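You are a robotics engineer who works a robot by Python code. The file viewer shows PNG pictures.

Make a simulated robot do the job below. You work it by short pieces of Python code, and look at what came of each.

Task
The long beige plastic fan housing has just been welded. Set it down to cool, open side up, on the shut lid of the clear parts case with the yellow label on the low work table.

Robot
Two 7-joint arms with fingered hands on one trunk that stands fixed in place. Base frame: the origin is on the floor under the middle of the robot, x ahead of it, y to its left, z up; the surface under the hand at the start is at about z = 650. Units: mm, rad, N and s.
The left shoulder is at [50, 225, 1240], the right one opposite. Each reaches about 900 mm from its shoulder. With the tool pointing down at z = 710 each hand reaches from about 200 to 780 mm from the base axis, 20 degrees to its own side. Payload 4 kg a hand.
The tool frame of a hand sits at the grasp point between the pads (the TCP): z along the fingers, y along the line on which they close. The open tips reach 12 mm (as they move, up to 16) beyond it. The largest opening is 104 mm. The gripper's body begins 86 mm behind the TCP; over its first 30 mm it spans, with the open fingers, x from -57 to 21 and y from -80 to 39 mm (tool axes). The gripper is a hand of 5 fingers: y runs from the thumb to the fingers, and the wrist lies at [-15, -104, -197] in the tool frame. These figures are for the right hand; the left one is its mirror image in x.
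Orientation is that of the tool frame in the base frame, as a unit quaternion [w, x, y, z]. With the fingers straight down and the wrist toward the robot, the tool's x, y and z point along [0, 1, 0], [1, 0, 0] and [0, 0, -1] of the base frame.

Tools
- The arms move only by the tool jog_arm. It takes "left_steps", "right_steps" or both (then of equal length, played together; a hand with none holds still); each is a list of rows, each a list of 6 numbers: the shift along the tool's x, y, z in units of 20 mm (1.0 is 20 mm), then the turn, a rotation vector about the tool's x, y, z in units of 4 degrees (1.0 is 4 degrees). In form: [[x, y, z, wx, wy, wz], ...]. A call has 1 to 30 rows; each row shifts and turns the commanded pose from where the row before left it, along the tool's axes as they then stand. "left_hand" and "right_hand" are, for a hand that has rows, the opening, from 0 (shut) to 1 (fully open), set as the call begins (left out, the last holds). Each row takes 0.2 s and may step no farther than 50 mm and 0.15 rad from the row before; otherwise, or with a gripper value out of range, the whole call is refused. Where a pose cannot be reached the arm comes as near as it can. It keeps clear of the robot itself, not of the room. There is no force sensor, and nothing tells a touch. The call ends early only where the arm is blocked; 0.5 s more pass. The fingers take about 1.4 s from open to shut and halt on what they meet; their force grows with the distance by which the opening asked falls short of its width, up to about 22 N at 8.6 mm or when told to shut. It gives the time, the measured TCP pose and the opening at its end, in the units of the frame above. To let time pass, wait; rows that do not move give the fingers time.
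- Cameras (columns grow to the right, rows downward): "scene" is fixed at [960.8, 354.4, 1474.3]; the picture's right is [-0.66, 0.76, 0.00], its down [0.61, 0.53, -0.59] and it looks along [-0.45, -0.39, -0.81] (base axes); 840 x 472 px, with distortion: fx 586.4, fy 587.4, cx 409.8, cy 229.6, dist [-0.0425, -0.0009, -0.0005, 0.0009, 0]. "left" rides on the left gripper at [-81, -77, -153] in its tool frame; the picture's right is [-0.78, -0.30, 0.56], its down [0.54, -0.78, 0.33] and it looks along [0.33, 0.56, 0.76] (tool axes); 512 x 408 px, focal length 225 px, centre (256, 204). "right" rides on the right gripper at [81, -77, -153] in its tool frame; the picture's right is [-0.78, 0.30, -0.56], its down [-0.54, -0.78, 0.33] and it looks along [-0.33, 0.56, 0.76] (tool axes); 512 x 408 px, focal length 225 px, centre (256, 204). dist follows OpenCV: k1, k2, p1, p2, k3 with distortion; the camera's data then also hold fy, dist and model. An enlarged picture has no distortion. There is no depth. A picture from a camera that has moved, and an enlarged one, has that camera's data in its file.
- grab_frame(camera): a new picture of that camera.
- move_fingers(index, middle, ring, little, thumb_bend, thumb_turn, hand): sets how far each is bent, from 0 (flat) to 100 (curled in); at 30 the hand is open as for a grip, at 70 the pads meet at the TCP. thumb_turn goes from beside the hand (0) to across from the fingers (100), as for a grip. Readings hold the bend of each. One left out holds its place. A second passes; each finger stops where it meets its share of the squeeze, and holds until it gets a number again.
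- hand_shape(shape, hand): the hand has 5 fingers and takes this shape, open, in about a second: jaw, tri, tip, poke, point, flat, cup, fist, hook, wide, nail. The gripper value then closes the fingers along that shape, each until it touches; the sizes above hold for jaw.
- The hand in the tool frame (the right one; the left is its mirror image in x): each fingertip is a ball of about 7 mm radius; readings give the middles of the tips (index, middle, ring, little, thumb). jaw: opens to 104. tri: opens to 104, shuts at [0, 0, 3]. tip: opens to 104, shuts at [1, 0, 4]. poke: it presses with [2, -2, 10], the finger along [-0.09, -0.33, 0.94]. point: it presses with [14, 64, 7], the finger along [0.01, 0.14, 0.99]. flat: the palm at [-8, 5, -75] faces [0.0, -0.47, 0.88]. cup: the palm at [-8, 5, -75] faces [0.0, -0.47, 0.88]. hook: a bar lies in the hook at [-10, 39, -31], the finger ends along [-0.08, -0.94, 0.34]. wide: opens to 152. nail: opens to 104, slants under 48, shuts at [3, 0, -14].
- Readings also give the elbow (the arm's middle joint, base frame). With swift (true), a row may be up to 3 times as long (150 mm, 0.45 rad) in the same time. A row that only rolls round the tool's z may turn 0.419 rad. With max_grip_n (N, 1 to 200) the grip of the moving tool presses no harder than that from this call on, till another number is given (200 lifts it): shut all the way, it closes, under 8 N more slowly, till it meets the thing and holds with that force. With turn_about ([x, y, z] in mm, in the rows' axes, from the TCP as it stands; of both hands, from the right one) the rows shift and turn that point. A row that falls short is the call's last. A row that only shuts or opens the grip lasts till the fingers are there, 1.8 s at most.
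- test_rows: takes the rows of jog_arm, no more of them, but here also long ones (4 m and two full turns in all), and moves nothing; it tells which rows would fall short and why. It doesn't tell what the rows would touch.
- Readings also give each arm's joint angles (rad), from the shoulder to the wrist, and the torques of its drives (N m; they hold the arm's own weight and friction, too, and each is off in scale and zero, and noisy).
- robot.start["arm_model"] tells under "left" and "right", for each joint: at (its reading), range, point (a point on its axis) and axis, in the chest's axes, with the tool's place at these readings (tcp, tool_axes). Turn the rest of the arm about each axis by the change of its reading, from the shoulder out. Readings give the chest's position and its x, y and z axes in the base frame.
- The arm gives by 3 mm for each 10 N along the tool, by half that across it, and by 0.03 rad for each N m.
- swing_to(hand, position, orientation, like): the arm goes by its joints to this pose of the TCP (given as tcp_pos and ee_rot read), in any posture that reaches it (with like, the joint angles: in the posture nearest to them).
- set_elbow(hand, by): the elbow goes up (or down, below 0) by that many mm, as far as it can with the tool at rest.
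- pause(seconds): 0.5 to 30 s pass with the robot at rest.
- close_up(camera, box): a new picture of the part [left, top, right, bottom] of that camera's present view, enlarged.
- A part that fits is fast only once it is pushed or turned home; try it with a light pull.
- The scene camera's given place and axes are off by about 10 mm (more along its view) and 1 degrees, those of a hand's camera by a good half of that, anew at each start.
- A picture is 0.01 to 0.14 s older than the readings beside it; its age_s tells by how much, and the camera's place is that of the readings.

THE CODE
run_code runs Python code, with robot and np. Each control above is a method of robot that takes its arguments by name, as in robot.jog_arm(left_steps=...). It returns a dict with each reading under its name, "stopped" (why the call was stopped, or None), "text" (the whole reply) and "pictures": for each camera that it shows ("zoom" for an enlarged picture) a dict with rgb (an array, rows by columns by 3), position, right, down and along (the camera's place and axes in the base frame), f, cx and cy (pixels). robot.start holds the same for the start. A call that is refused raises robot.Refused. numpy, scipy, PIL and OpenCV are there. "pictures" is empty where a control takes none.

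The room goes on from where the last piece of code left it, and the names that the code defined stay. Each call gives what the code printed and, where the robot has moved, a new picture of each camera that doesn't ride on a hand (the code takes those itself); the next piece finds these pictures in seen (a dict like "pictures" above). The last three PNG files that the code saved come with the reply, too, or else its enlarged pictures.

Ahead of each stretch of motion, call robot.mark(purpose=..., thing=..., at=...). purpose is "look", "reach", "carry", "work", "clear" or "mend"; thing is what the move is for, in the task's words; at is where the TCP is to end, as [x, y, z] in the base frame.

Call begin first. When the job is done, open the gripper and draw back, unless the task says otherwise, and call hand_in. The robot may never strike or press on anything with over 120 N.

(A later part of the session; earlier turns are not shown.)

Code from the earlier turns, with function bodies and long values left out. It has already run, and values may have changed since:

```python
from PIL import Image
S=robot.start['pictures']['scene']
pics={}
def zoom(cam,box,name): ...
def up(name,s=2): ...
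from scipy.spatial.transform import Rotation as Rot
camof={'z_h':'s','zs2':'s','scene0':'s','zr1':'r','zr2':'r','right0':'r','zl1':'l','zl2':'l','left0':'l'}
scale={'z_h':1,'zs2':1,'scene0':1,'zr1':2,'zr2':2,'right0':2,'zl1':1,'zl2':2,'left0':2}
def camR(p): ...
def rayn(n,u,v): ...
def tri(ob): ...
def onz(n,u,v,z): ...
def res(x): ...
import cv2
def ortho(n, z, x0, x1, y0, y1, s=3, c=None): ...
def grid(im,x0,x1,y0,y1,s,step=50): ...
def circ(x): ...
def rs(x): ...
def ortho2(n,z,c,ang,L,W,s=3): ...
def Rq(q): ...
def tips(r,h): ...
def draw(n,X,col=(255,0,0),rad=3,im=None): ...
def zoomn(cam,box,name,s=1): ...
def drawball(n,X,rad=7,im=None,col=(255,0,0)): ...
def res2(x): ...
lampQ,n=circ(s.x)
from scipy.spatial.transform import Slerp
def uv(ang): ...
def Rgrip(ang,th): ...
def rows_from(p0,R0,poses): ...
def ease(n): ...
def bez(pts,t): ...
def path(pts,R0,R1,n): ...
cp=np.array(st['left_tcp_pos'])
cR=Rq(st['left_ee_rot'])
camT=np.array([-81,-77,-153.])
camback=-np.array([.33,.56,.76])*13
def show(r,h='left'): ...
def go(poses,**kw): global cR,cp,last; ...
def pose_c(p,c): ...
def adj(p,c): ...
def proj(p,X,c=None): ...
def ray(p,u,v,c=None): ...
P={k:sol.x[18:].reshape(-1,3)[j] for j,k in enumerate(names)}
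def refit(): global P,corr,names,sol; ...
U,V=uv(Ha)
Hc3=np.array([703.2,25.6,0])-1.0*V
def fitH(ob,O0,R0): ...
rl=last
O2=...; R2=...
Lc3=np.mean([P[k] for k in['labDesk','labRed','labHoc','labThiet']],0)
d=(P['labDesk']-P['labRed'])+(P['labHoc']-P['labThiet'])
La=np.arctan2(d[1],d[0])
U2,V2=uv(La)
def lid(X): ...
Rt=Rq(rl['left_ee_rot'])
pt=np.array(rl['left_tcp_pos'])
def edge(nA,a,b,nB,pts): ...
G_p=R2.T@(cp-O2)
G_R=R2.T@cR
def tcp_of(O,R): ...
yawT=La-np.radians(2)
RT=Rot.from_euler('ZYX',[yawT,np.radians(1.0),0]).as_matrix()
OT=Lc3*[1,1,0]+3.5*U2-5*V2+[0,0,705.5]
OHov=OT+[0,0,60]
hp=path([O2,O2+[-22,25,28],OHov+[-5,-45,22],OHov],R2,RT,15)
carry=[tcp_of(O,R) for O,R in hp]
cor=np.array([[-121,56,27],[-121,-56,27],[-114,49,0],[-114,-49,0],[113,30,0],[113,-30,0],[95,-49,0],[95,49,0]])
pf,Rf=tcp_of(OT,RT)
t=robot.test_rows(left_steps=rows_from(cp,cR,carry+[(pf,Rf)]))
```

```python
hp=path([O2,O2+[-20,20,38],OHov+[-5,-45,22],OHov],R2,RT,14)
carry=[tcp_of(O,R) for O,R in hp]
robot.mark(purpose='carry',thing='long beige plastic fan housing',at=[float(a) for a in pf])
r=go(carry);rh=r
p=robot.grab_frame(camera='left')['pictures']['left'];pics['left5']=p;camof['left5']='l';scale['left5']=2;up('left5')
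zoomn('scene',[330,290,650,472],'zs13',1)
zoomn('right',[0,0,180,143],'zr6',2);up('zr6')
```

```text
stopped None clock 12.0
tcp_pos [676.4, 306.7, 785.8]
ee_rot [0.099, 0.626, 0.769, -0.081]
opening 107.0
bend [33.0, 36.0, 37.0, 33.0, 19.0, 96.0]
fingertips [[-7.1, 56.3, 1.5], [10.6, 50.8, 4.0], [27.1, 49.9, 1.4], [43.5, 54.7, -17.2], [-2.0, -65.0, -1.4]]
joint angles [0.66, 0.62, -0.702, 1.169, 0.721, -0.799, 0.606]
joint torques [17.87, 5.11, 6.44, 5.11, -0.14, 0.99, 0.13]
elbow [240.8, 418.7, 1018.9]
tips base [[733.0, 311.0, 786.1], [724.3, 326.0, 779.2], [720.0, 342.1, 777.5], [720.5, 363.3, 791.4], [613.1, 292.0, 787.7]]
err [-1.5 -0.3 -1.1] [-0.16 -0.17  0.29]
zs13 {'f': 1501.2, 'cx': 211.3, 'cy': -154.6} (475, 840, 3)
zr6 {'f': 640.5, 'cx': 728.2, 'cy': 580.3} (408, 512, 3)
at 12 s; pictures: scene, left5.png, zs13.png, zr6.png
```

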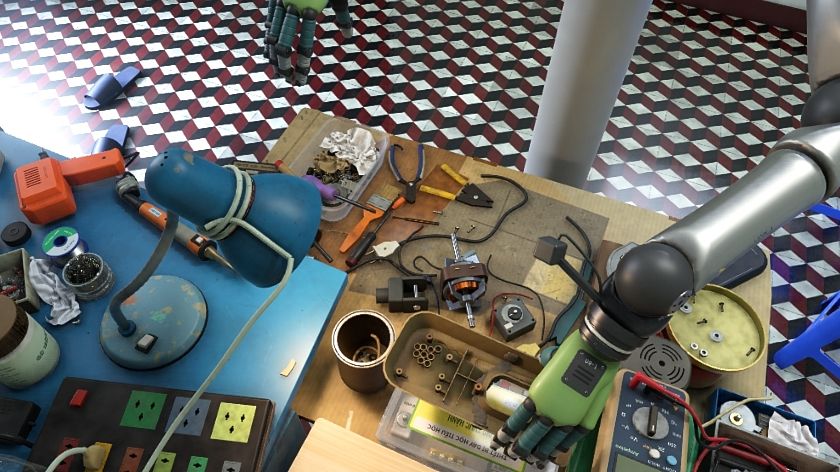

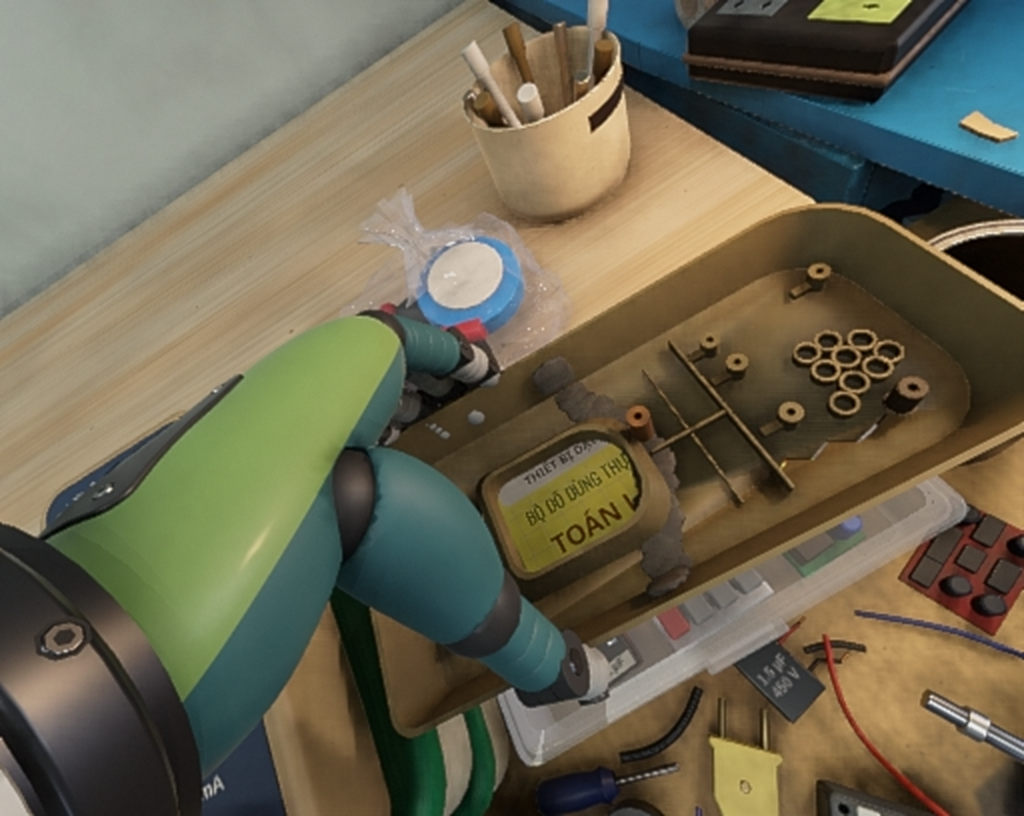

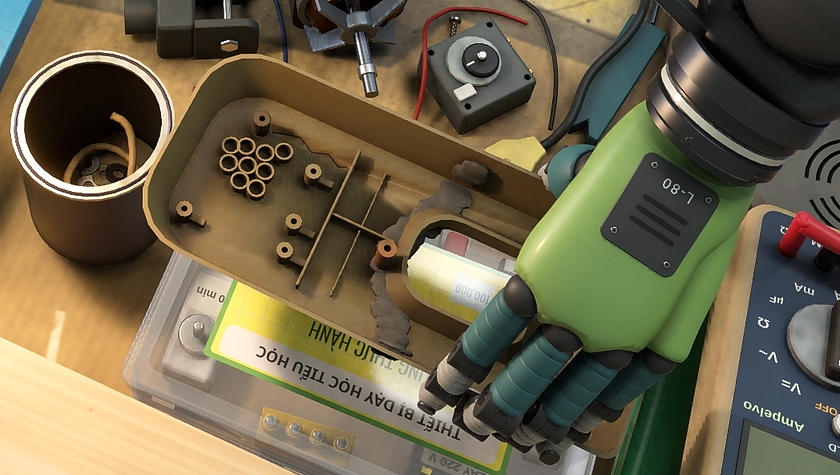

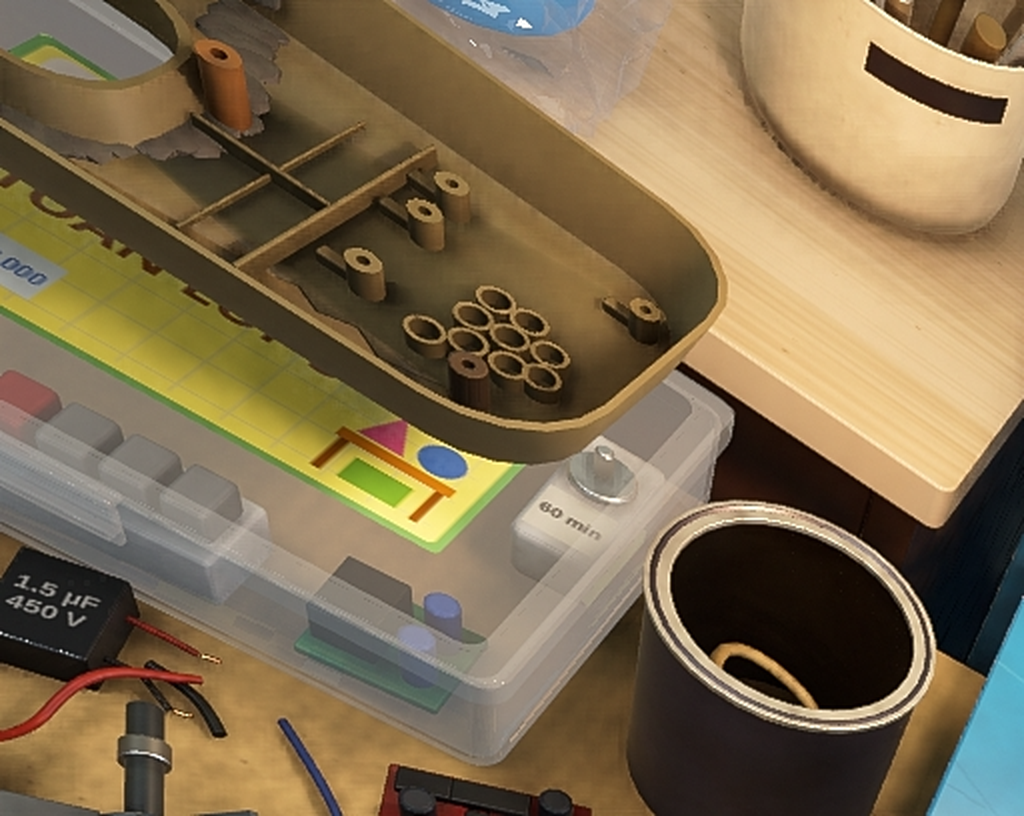

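```python
O3,R3=fitH([('orange','left5',638,415),('b1','left5',710,342),('b2','left5',737,362),('b3','left5',791,411),('b4','left5',820,271),
 ('orange','zs13',387,247),('b1','zs13',284,248),('b2','zs13',294,220),('b3','zs13',312,171),('b4','zs13',184,207),
 ('orange','zr6',220,53),('b1','zr6',452,182),('b2','zr6',425,209),('b3','zr6',363,260),('b4','zr6',646,308)],OHov,RT)
print('lid frame',lid(O3),np.degrees(La))
print(lid(O3+cor@R3.T))
print((R3.T@(tips(rh,'left')-O3).T).T.round(1))
# can rim
def circfit(Q):
    A=np.c_[2*Q[:,:2],np.ones(len(Q))];s=np.linalg.lstsq(A,(Q[:,:2]**2).sum(1),rcond=None)[0];return s[:2].round(1),np.sqrt(s[2]+s[0]**2+s[1]**2).round(1)
for z in (743,745,747):
    print(z,circfit(lid([onz('zs13',u,v,z) for u,v in [(10,128),(92,50),(173,110),(88,199),(30,175),(35,73),(150,68)]])),
      circfit(lid([onz('zr6',u,v,z) for u,v in [(643,572),(745,501),(935,650),(830,735),(700,680),(860,545),(670,520)]])))
Image.fromarray(np.vstack([ortho2(n,O3[2]+27,Lc3,La,170,90,2.6) for n in('zs13','left5')])).save('a.png')
```

```text
O [686.1 255.4 769.3] yaw,pitch,roll [-74.45  -1.16  -0.1 ] rms 0.91
lid frame [[  4.5 -11.6 769.3]] -70.53198490650435
[[-112.9   52.6  793.8]
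 [-120.6  -59.1  794. ]
 [-105.9   45.1  766.9]
 [-112.6  -52.7  767.1]
 [ 119.2   10.6  771.6]
 [ 115.1  -49.3  771.7]
 [  95.9  -67.   771.3]
 [ 102.6   30.8  771.2]]
[[-40.7  60.1  17.7]
 [-57.6  55.7  11.2]
 [-74.3  55.9   9.8]
 [-94.2  62.1  24.1]
 [-54.4 -60.6  19.4]]
743 (array([175.6, -29.8]), np.float64(43.5)) (array([174.4, -28.5]), np.float64(43.9))
745 (array([175.1, -29. ]), np.float64(43.4)) (array([174.9, -30.2]), np.float64(43.6))
747 (array([174.6, -28.2]), np.float64(43.2)) (array([175.2, -31.8]), np.float64(43.4))
at 12 s; pictures: a.png
```

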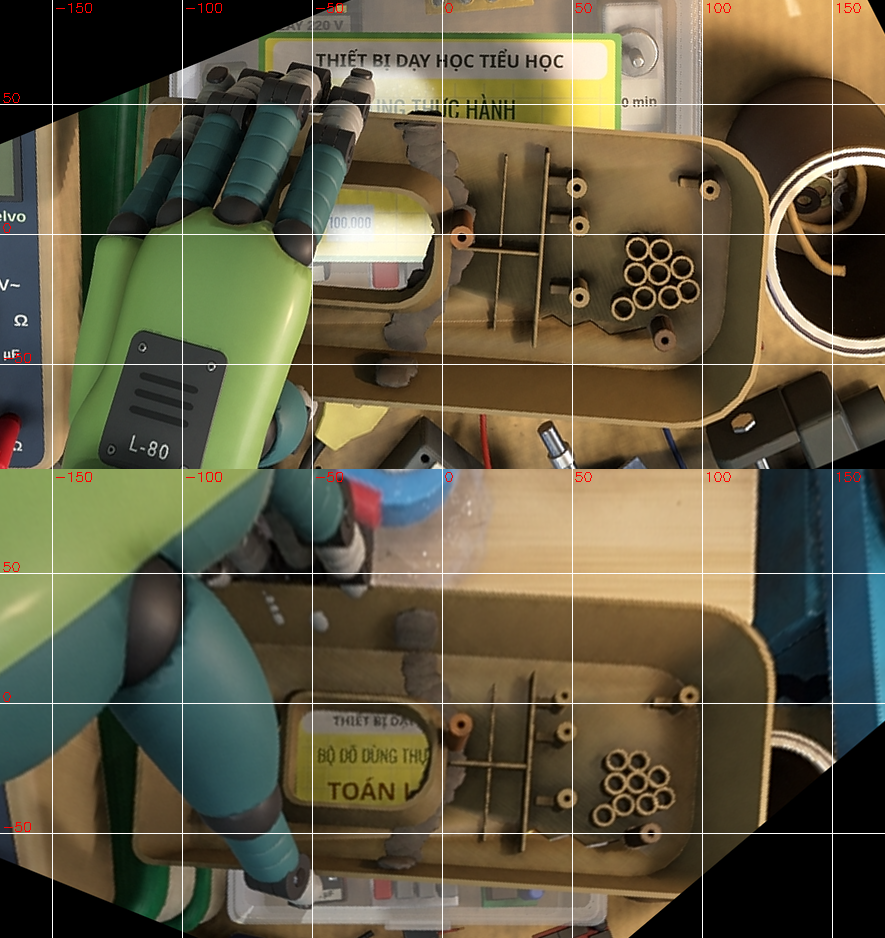

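```python
G_p=R3.T@(cp-O3);G_R=R3.T@cR
RT=Rot.from_euler('ZYX',[La-np.radians(2),0,0]).as_matrix()
OT=Lc3*[1,1,0]+3.0*U2-5*V2+[0,0,704.5]
ts=ease(9);sl=Slerp([0,1],Rot.from_matrix([R3,RT]))
hp=[]
for t in ts:
    k=min(1,t/0.35);k=k*(2-k)
    O=O3+(OT-O3)*[k,k,t];hp.append((O,sl(k).as_matrix()))
down=[tcp_of(O,R) for O,R in hp]
robot.mark(purpose='carry',thing='long beige plastic fan housing',at=[float(a) for a in down[-1][0]])
r=go(down);rd=r
p=robot.grab_frame(camera='left')['pictures']['left'];pics['left6']=p;camof['left6']='l';scale['left6']=2;up('left6')
zoomn('scene',[330,290,650,472],'zs14',1)
zoomn('right',[0,0,180,143],'zr7',2);up('zr7')
```

```text
stopped None clock 14.3
tcp_pos [681.7, 309.7, 723.3]
ee_rot [0.092, 0.615, 0.78, -0.073]
opening 107.9
bend [33.0, 36.0, 37.0, 34.0, 19.0, 96.0]
fingertips [[-7.1, 56.3, 1.5], [10.8, 50.9, 4.4], [27.1, 49.9, 1.4], [43.5, 54.7, -17.2], [-2.0, -65.0, -1.4]]
joint angles [0.654, 0.522, -0.716, 0.955, 0.681, -0.663, 0.564]
joint torques [18.57, 4.76, 4.9, 4.21, -0.06, 0.95, -0.03]
elbow [247.8, 387.1, 1001.8]
tips base [[738.1, 315.8, 723.5], [729.0, 330.8, 716.5], [724.1, 346.6, 715.6], [724.1, 367.5, 729.8], [618.9, 293.0, 725.2]]
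err [-0.3 -0.2  0.1] [-0.11 -0.15  0.15]
zs14 {'f': 1501.2, 'cx': 211.3, 'cy': -154.6} (475, 840, 3)
zr7 {'f': 640.5, 'cx': 728.2, 'cy': 580.3} (408, 512, 3)
at 14 s; pictures: scene, left6.png, zs14.png, zr7.png
```

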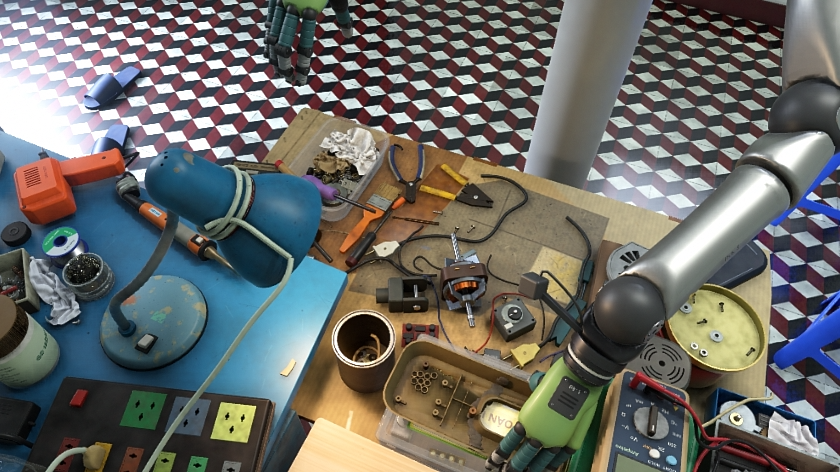

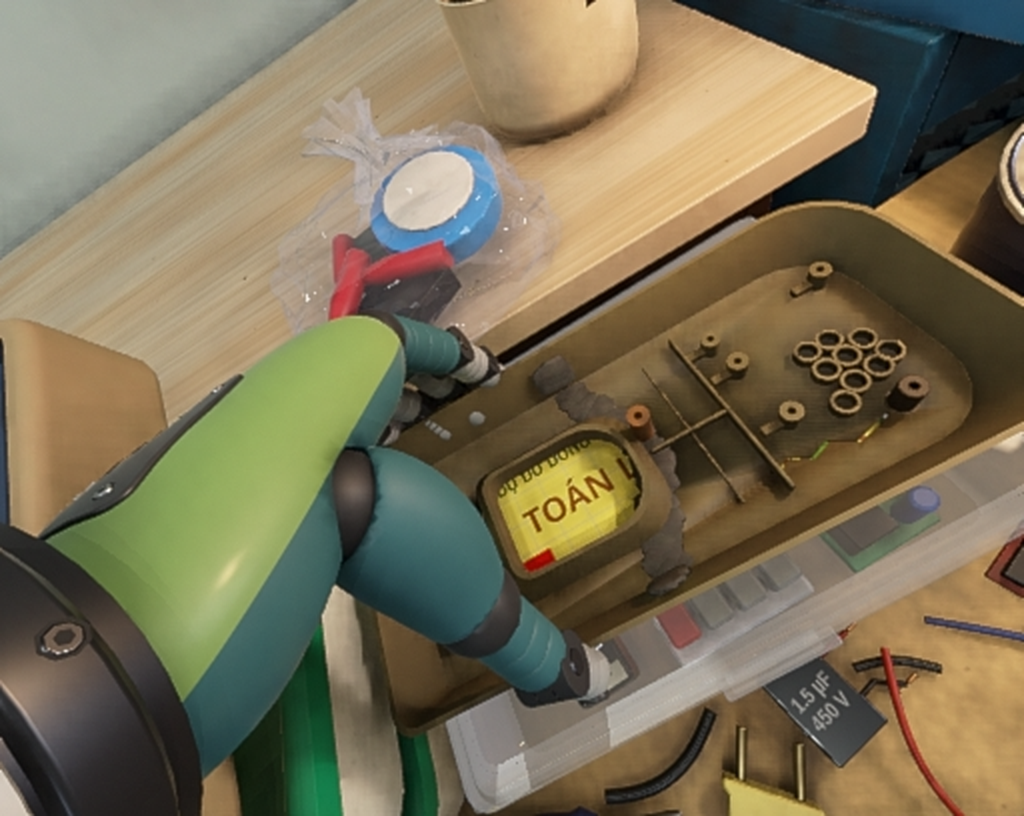

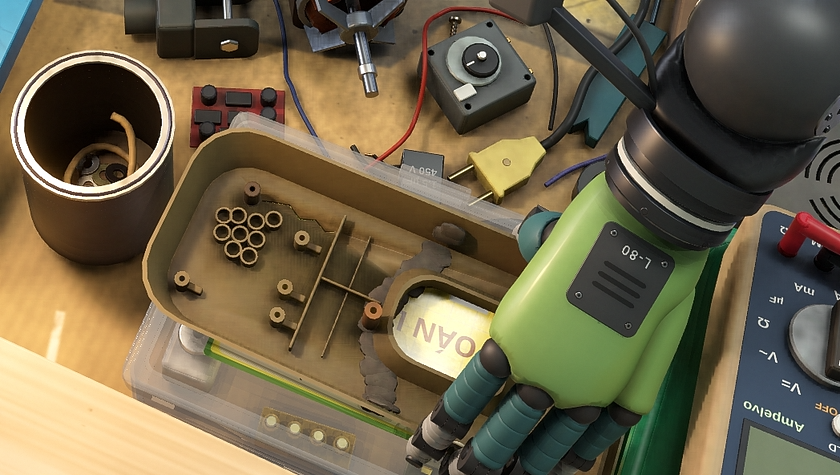

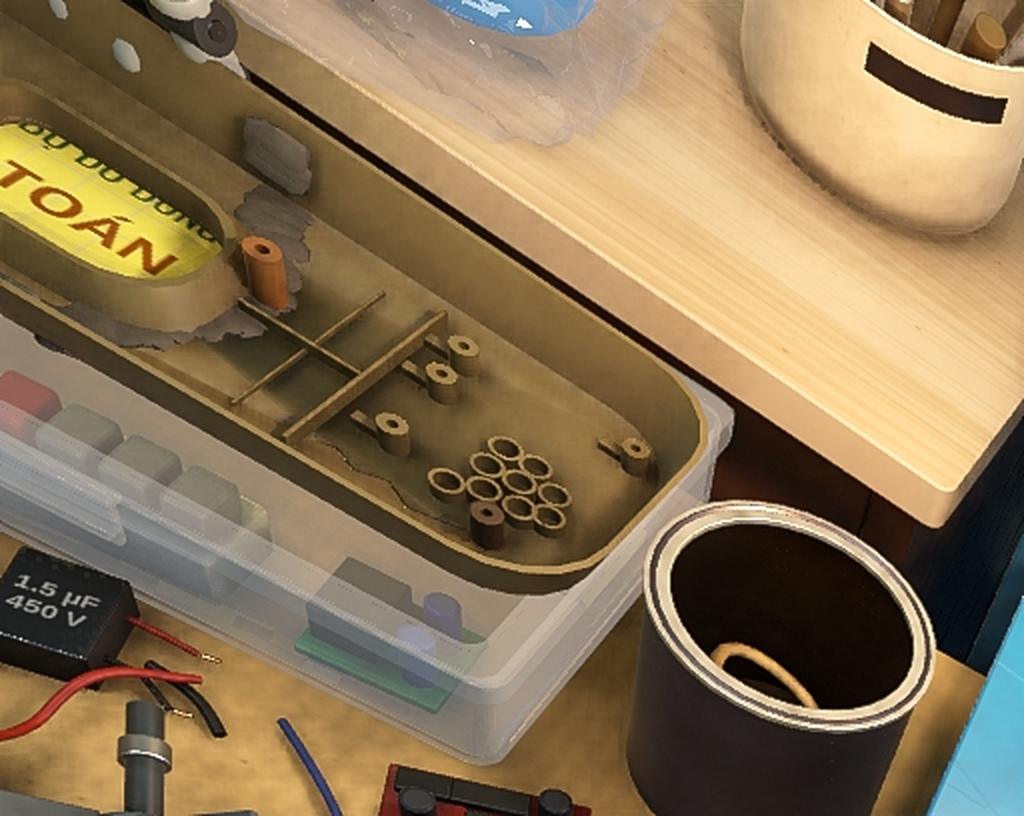

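```python
O4,R4=fitH([('orange','left6',638,414),('b1','left6',710,341),('b2','left6',738,361),('b3','left6',792,410),('b4','left6',821,269),
 ('orange','zs14',373,310),('b1','zs14',277,315),('b2','zs14',286,286),('b3','zs14',302,238),('b4','zs14',182,278),
 ('orange','zr7',262,248),('b1','zr7',464,346),('b2','zr7',441,373),('b3','zr7',392,421),('b4','zr7',636,447)],OT,RT)
print(lid(O4));print(lid(O4+cor@R4.T));print(lid(tips(rd,'left')))
zoomn('left',[220,190,360,310],'zl9',2);up('zl9')
zoomn('right',[20,50,140,146],'zr8',2);up('zr8')
```

```text
O [691.8 260.  705. ] yaw,pitch,roll [-72.64  -0.51  -1.39] rms 0.58
[[  2.   -4.6 705. ]]
[[-117.    56.4  729.6]
 [-121.2  -55.5  732.3]
 [-110.1   48.5  702.8]
 [-113.7  -49.4  705.2]
 [ 116.1   21.2  705.3]
 [ 113.8  -38.8  706.8]
 [  95.2  -57.1  707.1]
 [  98.8   40.8  704.7]]
[[-35.1  57.6 723.5]
 [-52.3  54.  716.5]
 [-68.9  54.7 715.6]
 [-88.6  61.6 729.8]
 [-53.4 -62.5 725.2]]
zl9 {'f': 765.6, 'cx': 140.4, 'cy': 47.6} (408, 512, 3)
zr8 {'f': 957.0, 'cx': 1004.0, 'cy': 654.5} (408, 512, 3)
at 14 s; pictures: zl9.png, zr8.png
```

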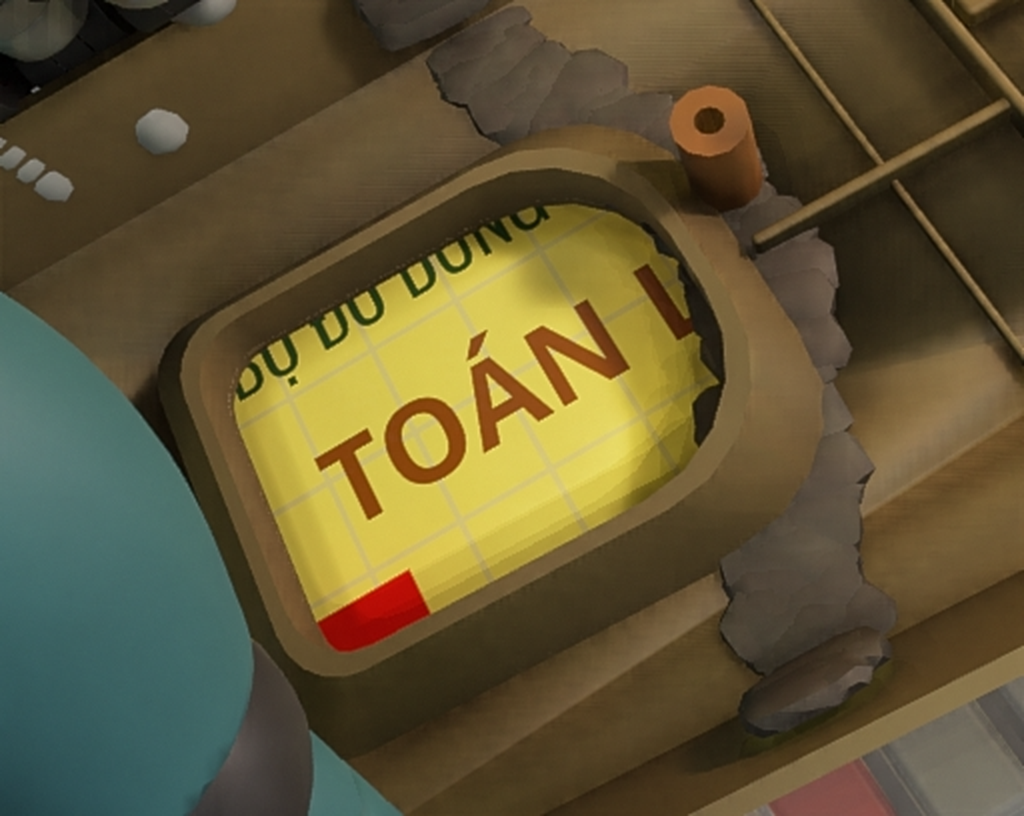

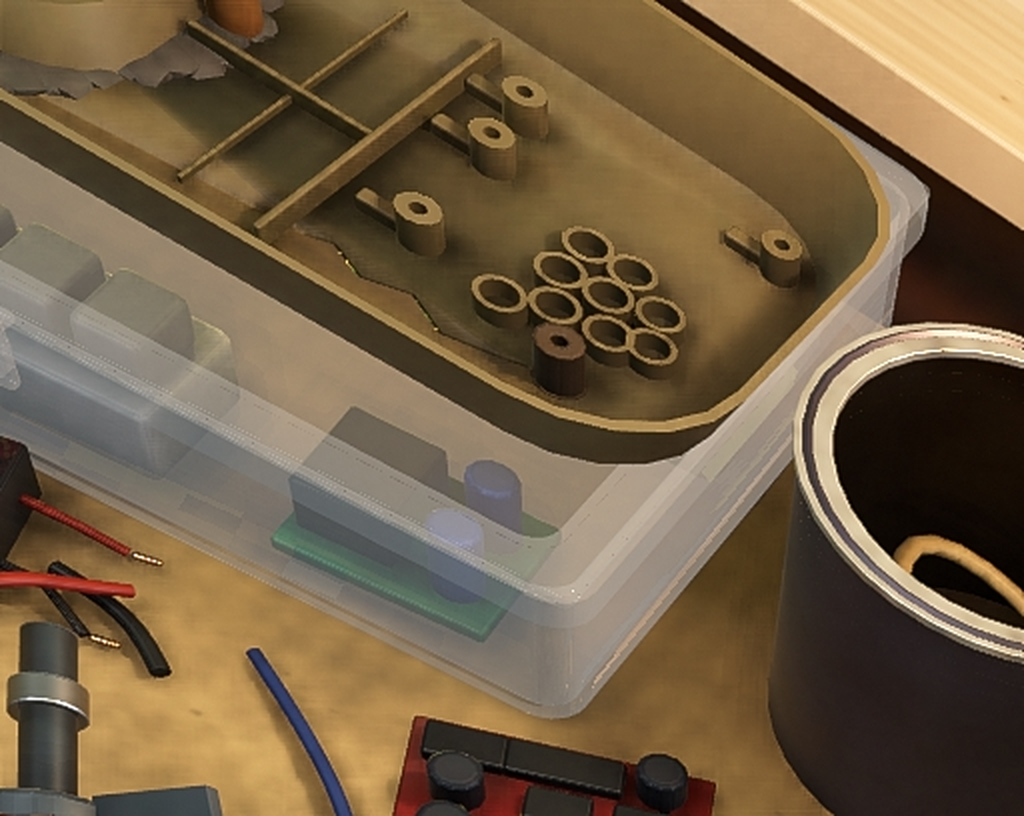

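```python
pe=cp+25*U2-75*V2+[0,0,165]
robot.mark(purpose='clear',thing='long beige plastic fan housing',at=[float(a) for a in pe])
r=go([(cp,cR)],left_hand=0.88)
print(lid(tips(r,'left')))
if r['left_opening']>126 and r['stopped'] is None:
    r=go(path([cp,cp-4*V2+3*U2+[0,0,70],cp-10*V2+10*U2+[0,0,130],pe],cR,cR,10))
p=robot.grab_frame(camera='left')['pictures']['left'];pics['left7']=p;camof['left7']='l';scale['left7']=2;up('left7')
zoomn('scene',[330,290,650,472],'zs15',1)
zoomn('right',[0,0,180,143],'zr9',2);up('zr9')
```

```text
stopped None clock 15.8
tcp_pos [679.3, 309.6, 722.4]
ee_rot [0.092, 0.615, 0.78, -0.073]
opening 132.6
bend [22.0, 22.0, 20.0, 15.0, 0.0, 100.0]
fingertips [[-5.6, 72.8, -6.5], [11.4, 72.1, -5.0], [27.4, 74.4, -8.9], [43.0, 66.4, -27.6], [0.4, -74.0, -7.3]]
joint angles [0.653, 0.522, -0.716, 0.955, 0.679, -0.66, 0.565]
joint torques [17.94, 5.09, 4.95, 4.38, -0.1, 0.97, 0.03]
elbow [248.8, 388.1, 1002.0]
tips base [[751.0, 322.8, 730.0], [746.6, 338.3, 724.6], [745.0, 354.9, 724.6], [732.6, 372.0, 739.2], [606.9, 294.4, 729.5]]
err [-2.7 -0.3 -0.8] [-0.11 -0.15  0.15]
[[-37.4  72.1 730. ]
 [-53.6  73.  724.6]
 [-69.7  77.1 724.6]
 [-90.   71.1 739.2]
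 [-58.7 -73.3 729.5]]
stopped None clock 18.0
tcp_pos [619.3, 259.7, 888.7]
ee_rot [0.092, 0.615, 0.78, -0.072]
opening 132.6
bend [22.0, 22.0, 20.0, 15.0, 0.0, 100.0]
fingertips [[-5.6, 72.8, -6.5], [10.6, 73.9, -4.9], [27.4, 74.4, -8.9], [42.9, 67.6, -26.0], [0.4, -74.0, -7.3]]
joint angles [0.616, 0.747, -0.668, 1.669, 0.602, -1.141, 0.915]
joint torques [15.8, 5.86, 7.18, 3.53, -0.3, 0.77, -0.03]
elbow [216.0, 453.4, 1033.2]
tips base [[691.0, 272.9, 896.4], [688.5, 288.1, 891.1], [684.9, 305.0, 891.1], [673.9, 321.9, 904.1], [546.9, 244.5, 895.6]]
err [-0.3 -1.6  0.5] [-0.02 -0.22  0.16]
zs15 {'f': 1501.2, 'cx': 211.3, 'cy': -154.6} (475, 840, 3)
zr9 {'f': 640.5, 'cx': 728.2, 'cy': 580.3} (408, 512, 3)
at 18 s; pictures: scene, left7.png, zs15.png, zr9.png
```

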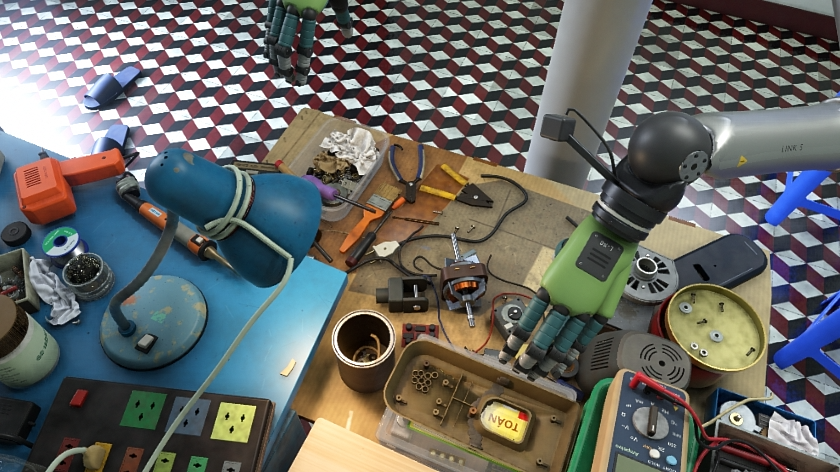

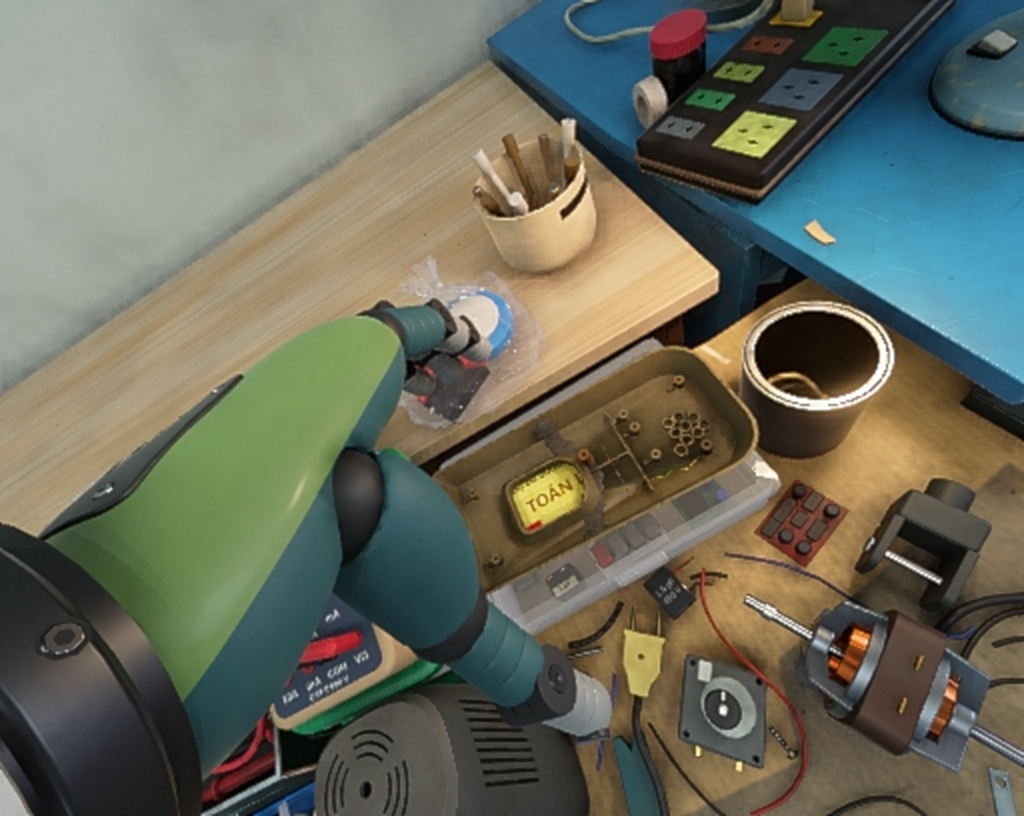

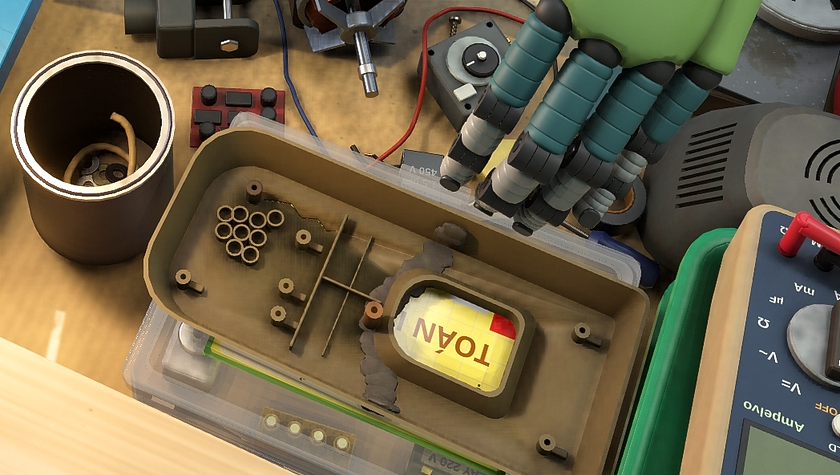

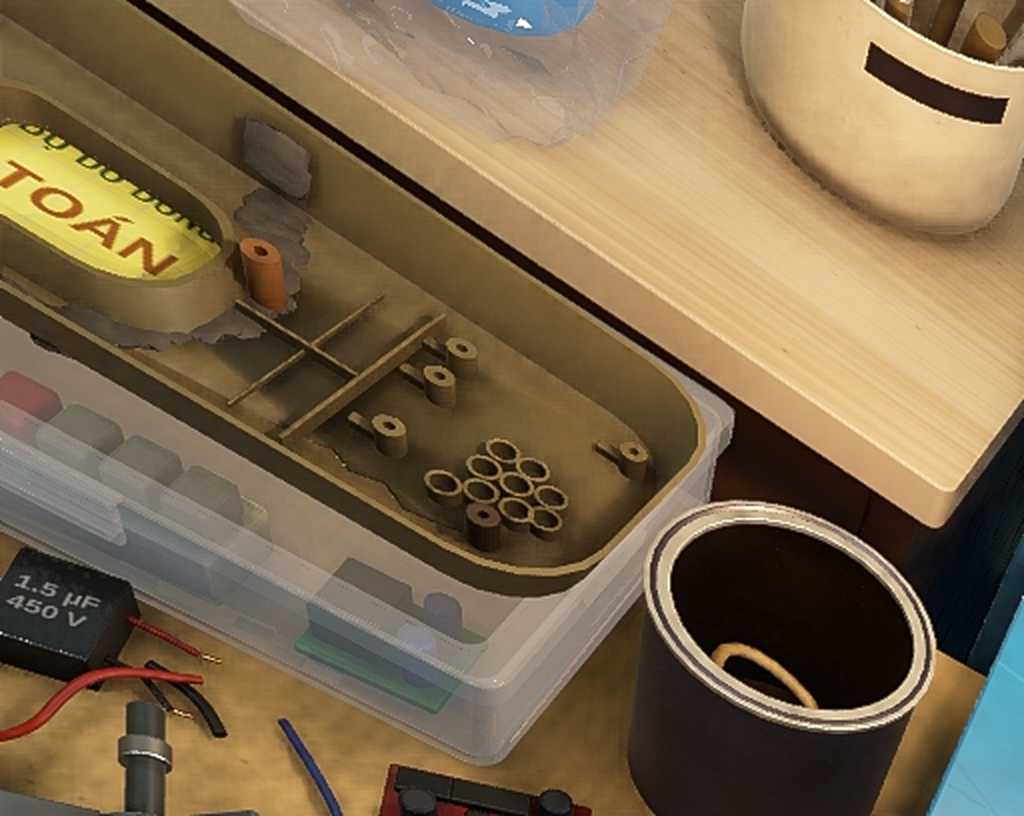

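```python
O5,R5=fitH([('orange','zs15',374,310),('b1','zs15',278,314),('b2','zs15',287,285),('b3','zs15',304,237),('b4','zs15',184,276),('bossA','zs15',581,331),('bossB','zs15',547,442),
 ('orange','zr9',260,250),('b1','zr9',461,348),('b2','zr9',438,376),('b3','zr9',389,424),('b4','zr9',633,451)],OT,RT)
print(lid(O5));print(lid(O5+cor@R5.T))
now=robot.grab_frame(camera='scene')['pictures']['scene']['rgb']
d=np.abs(cv2.GaussianBlur(now,(3,3),0).astype(int)-cv2.GaussianBlur(S['rgb'],(3,3),0).astype(int)).max(2)
Image.fromarray(np.clip(d*3,0,255).astype(np.uint8)).save('a.png')
zoomn('scene',[520,370,640,472],'zs16',1)
```

```text
O [691.2 260.4 704.4] yaw,pitch,roll [-73.    -0.22  -0.52] rms 0.66
[[  1.5  -5.1 704.4]]
[[-117.1   56.3  730.4]
 [-121.9  -55.6  731.4]
 [-110.3   48.7  703.5]
 [-114.5  -49.2  704.4]
 [ 115.7   20.   704.6]
 [ 113.1  -40.   705.1]
 [  94.3  -58.2  705.2]
 [  98.5   39.7  704.3]]
zs16 {'f': 2654.6, 'cx': -358.4, 'cy': -637.0} (475, 840, 3)
at 18 s; pictures: a.png, zs16.png
```

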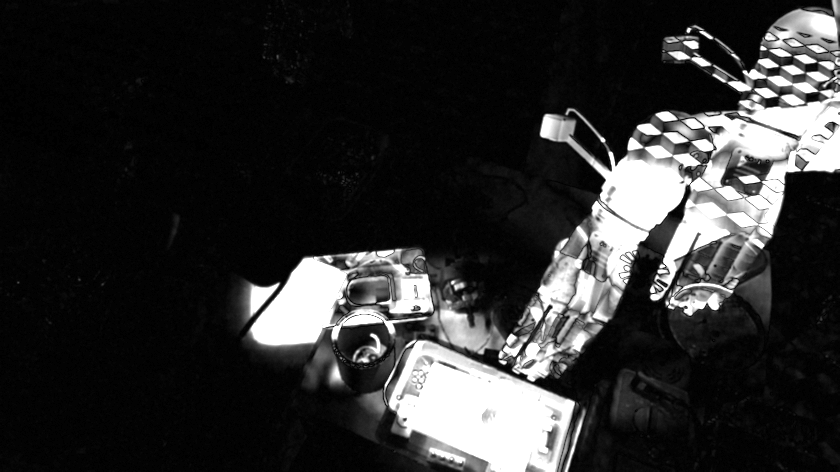

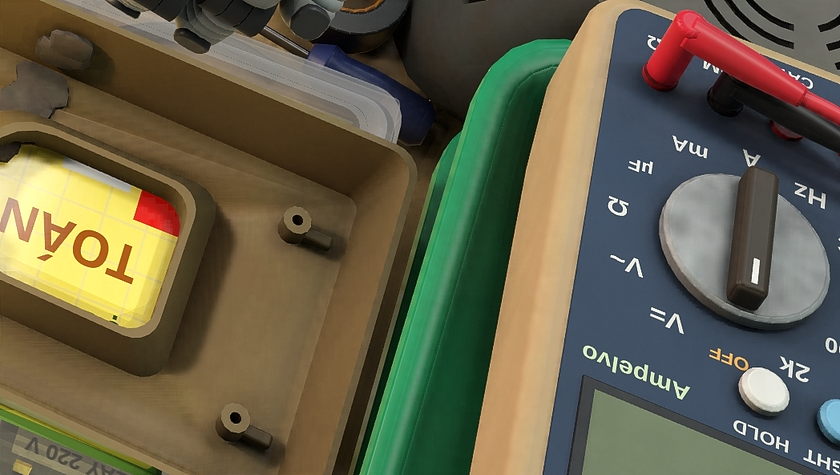

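Request:
hand_in()

```text
Handed in.
```

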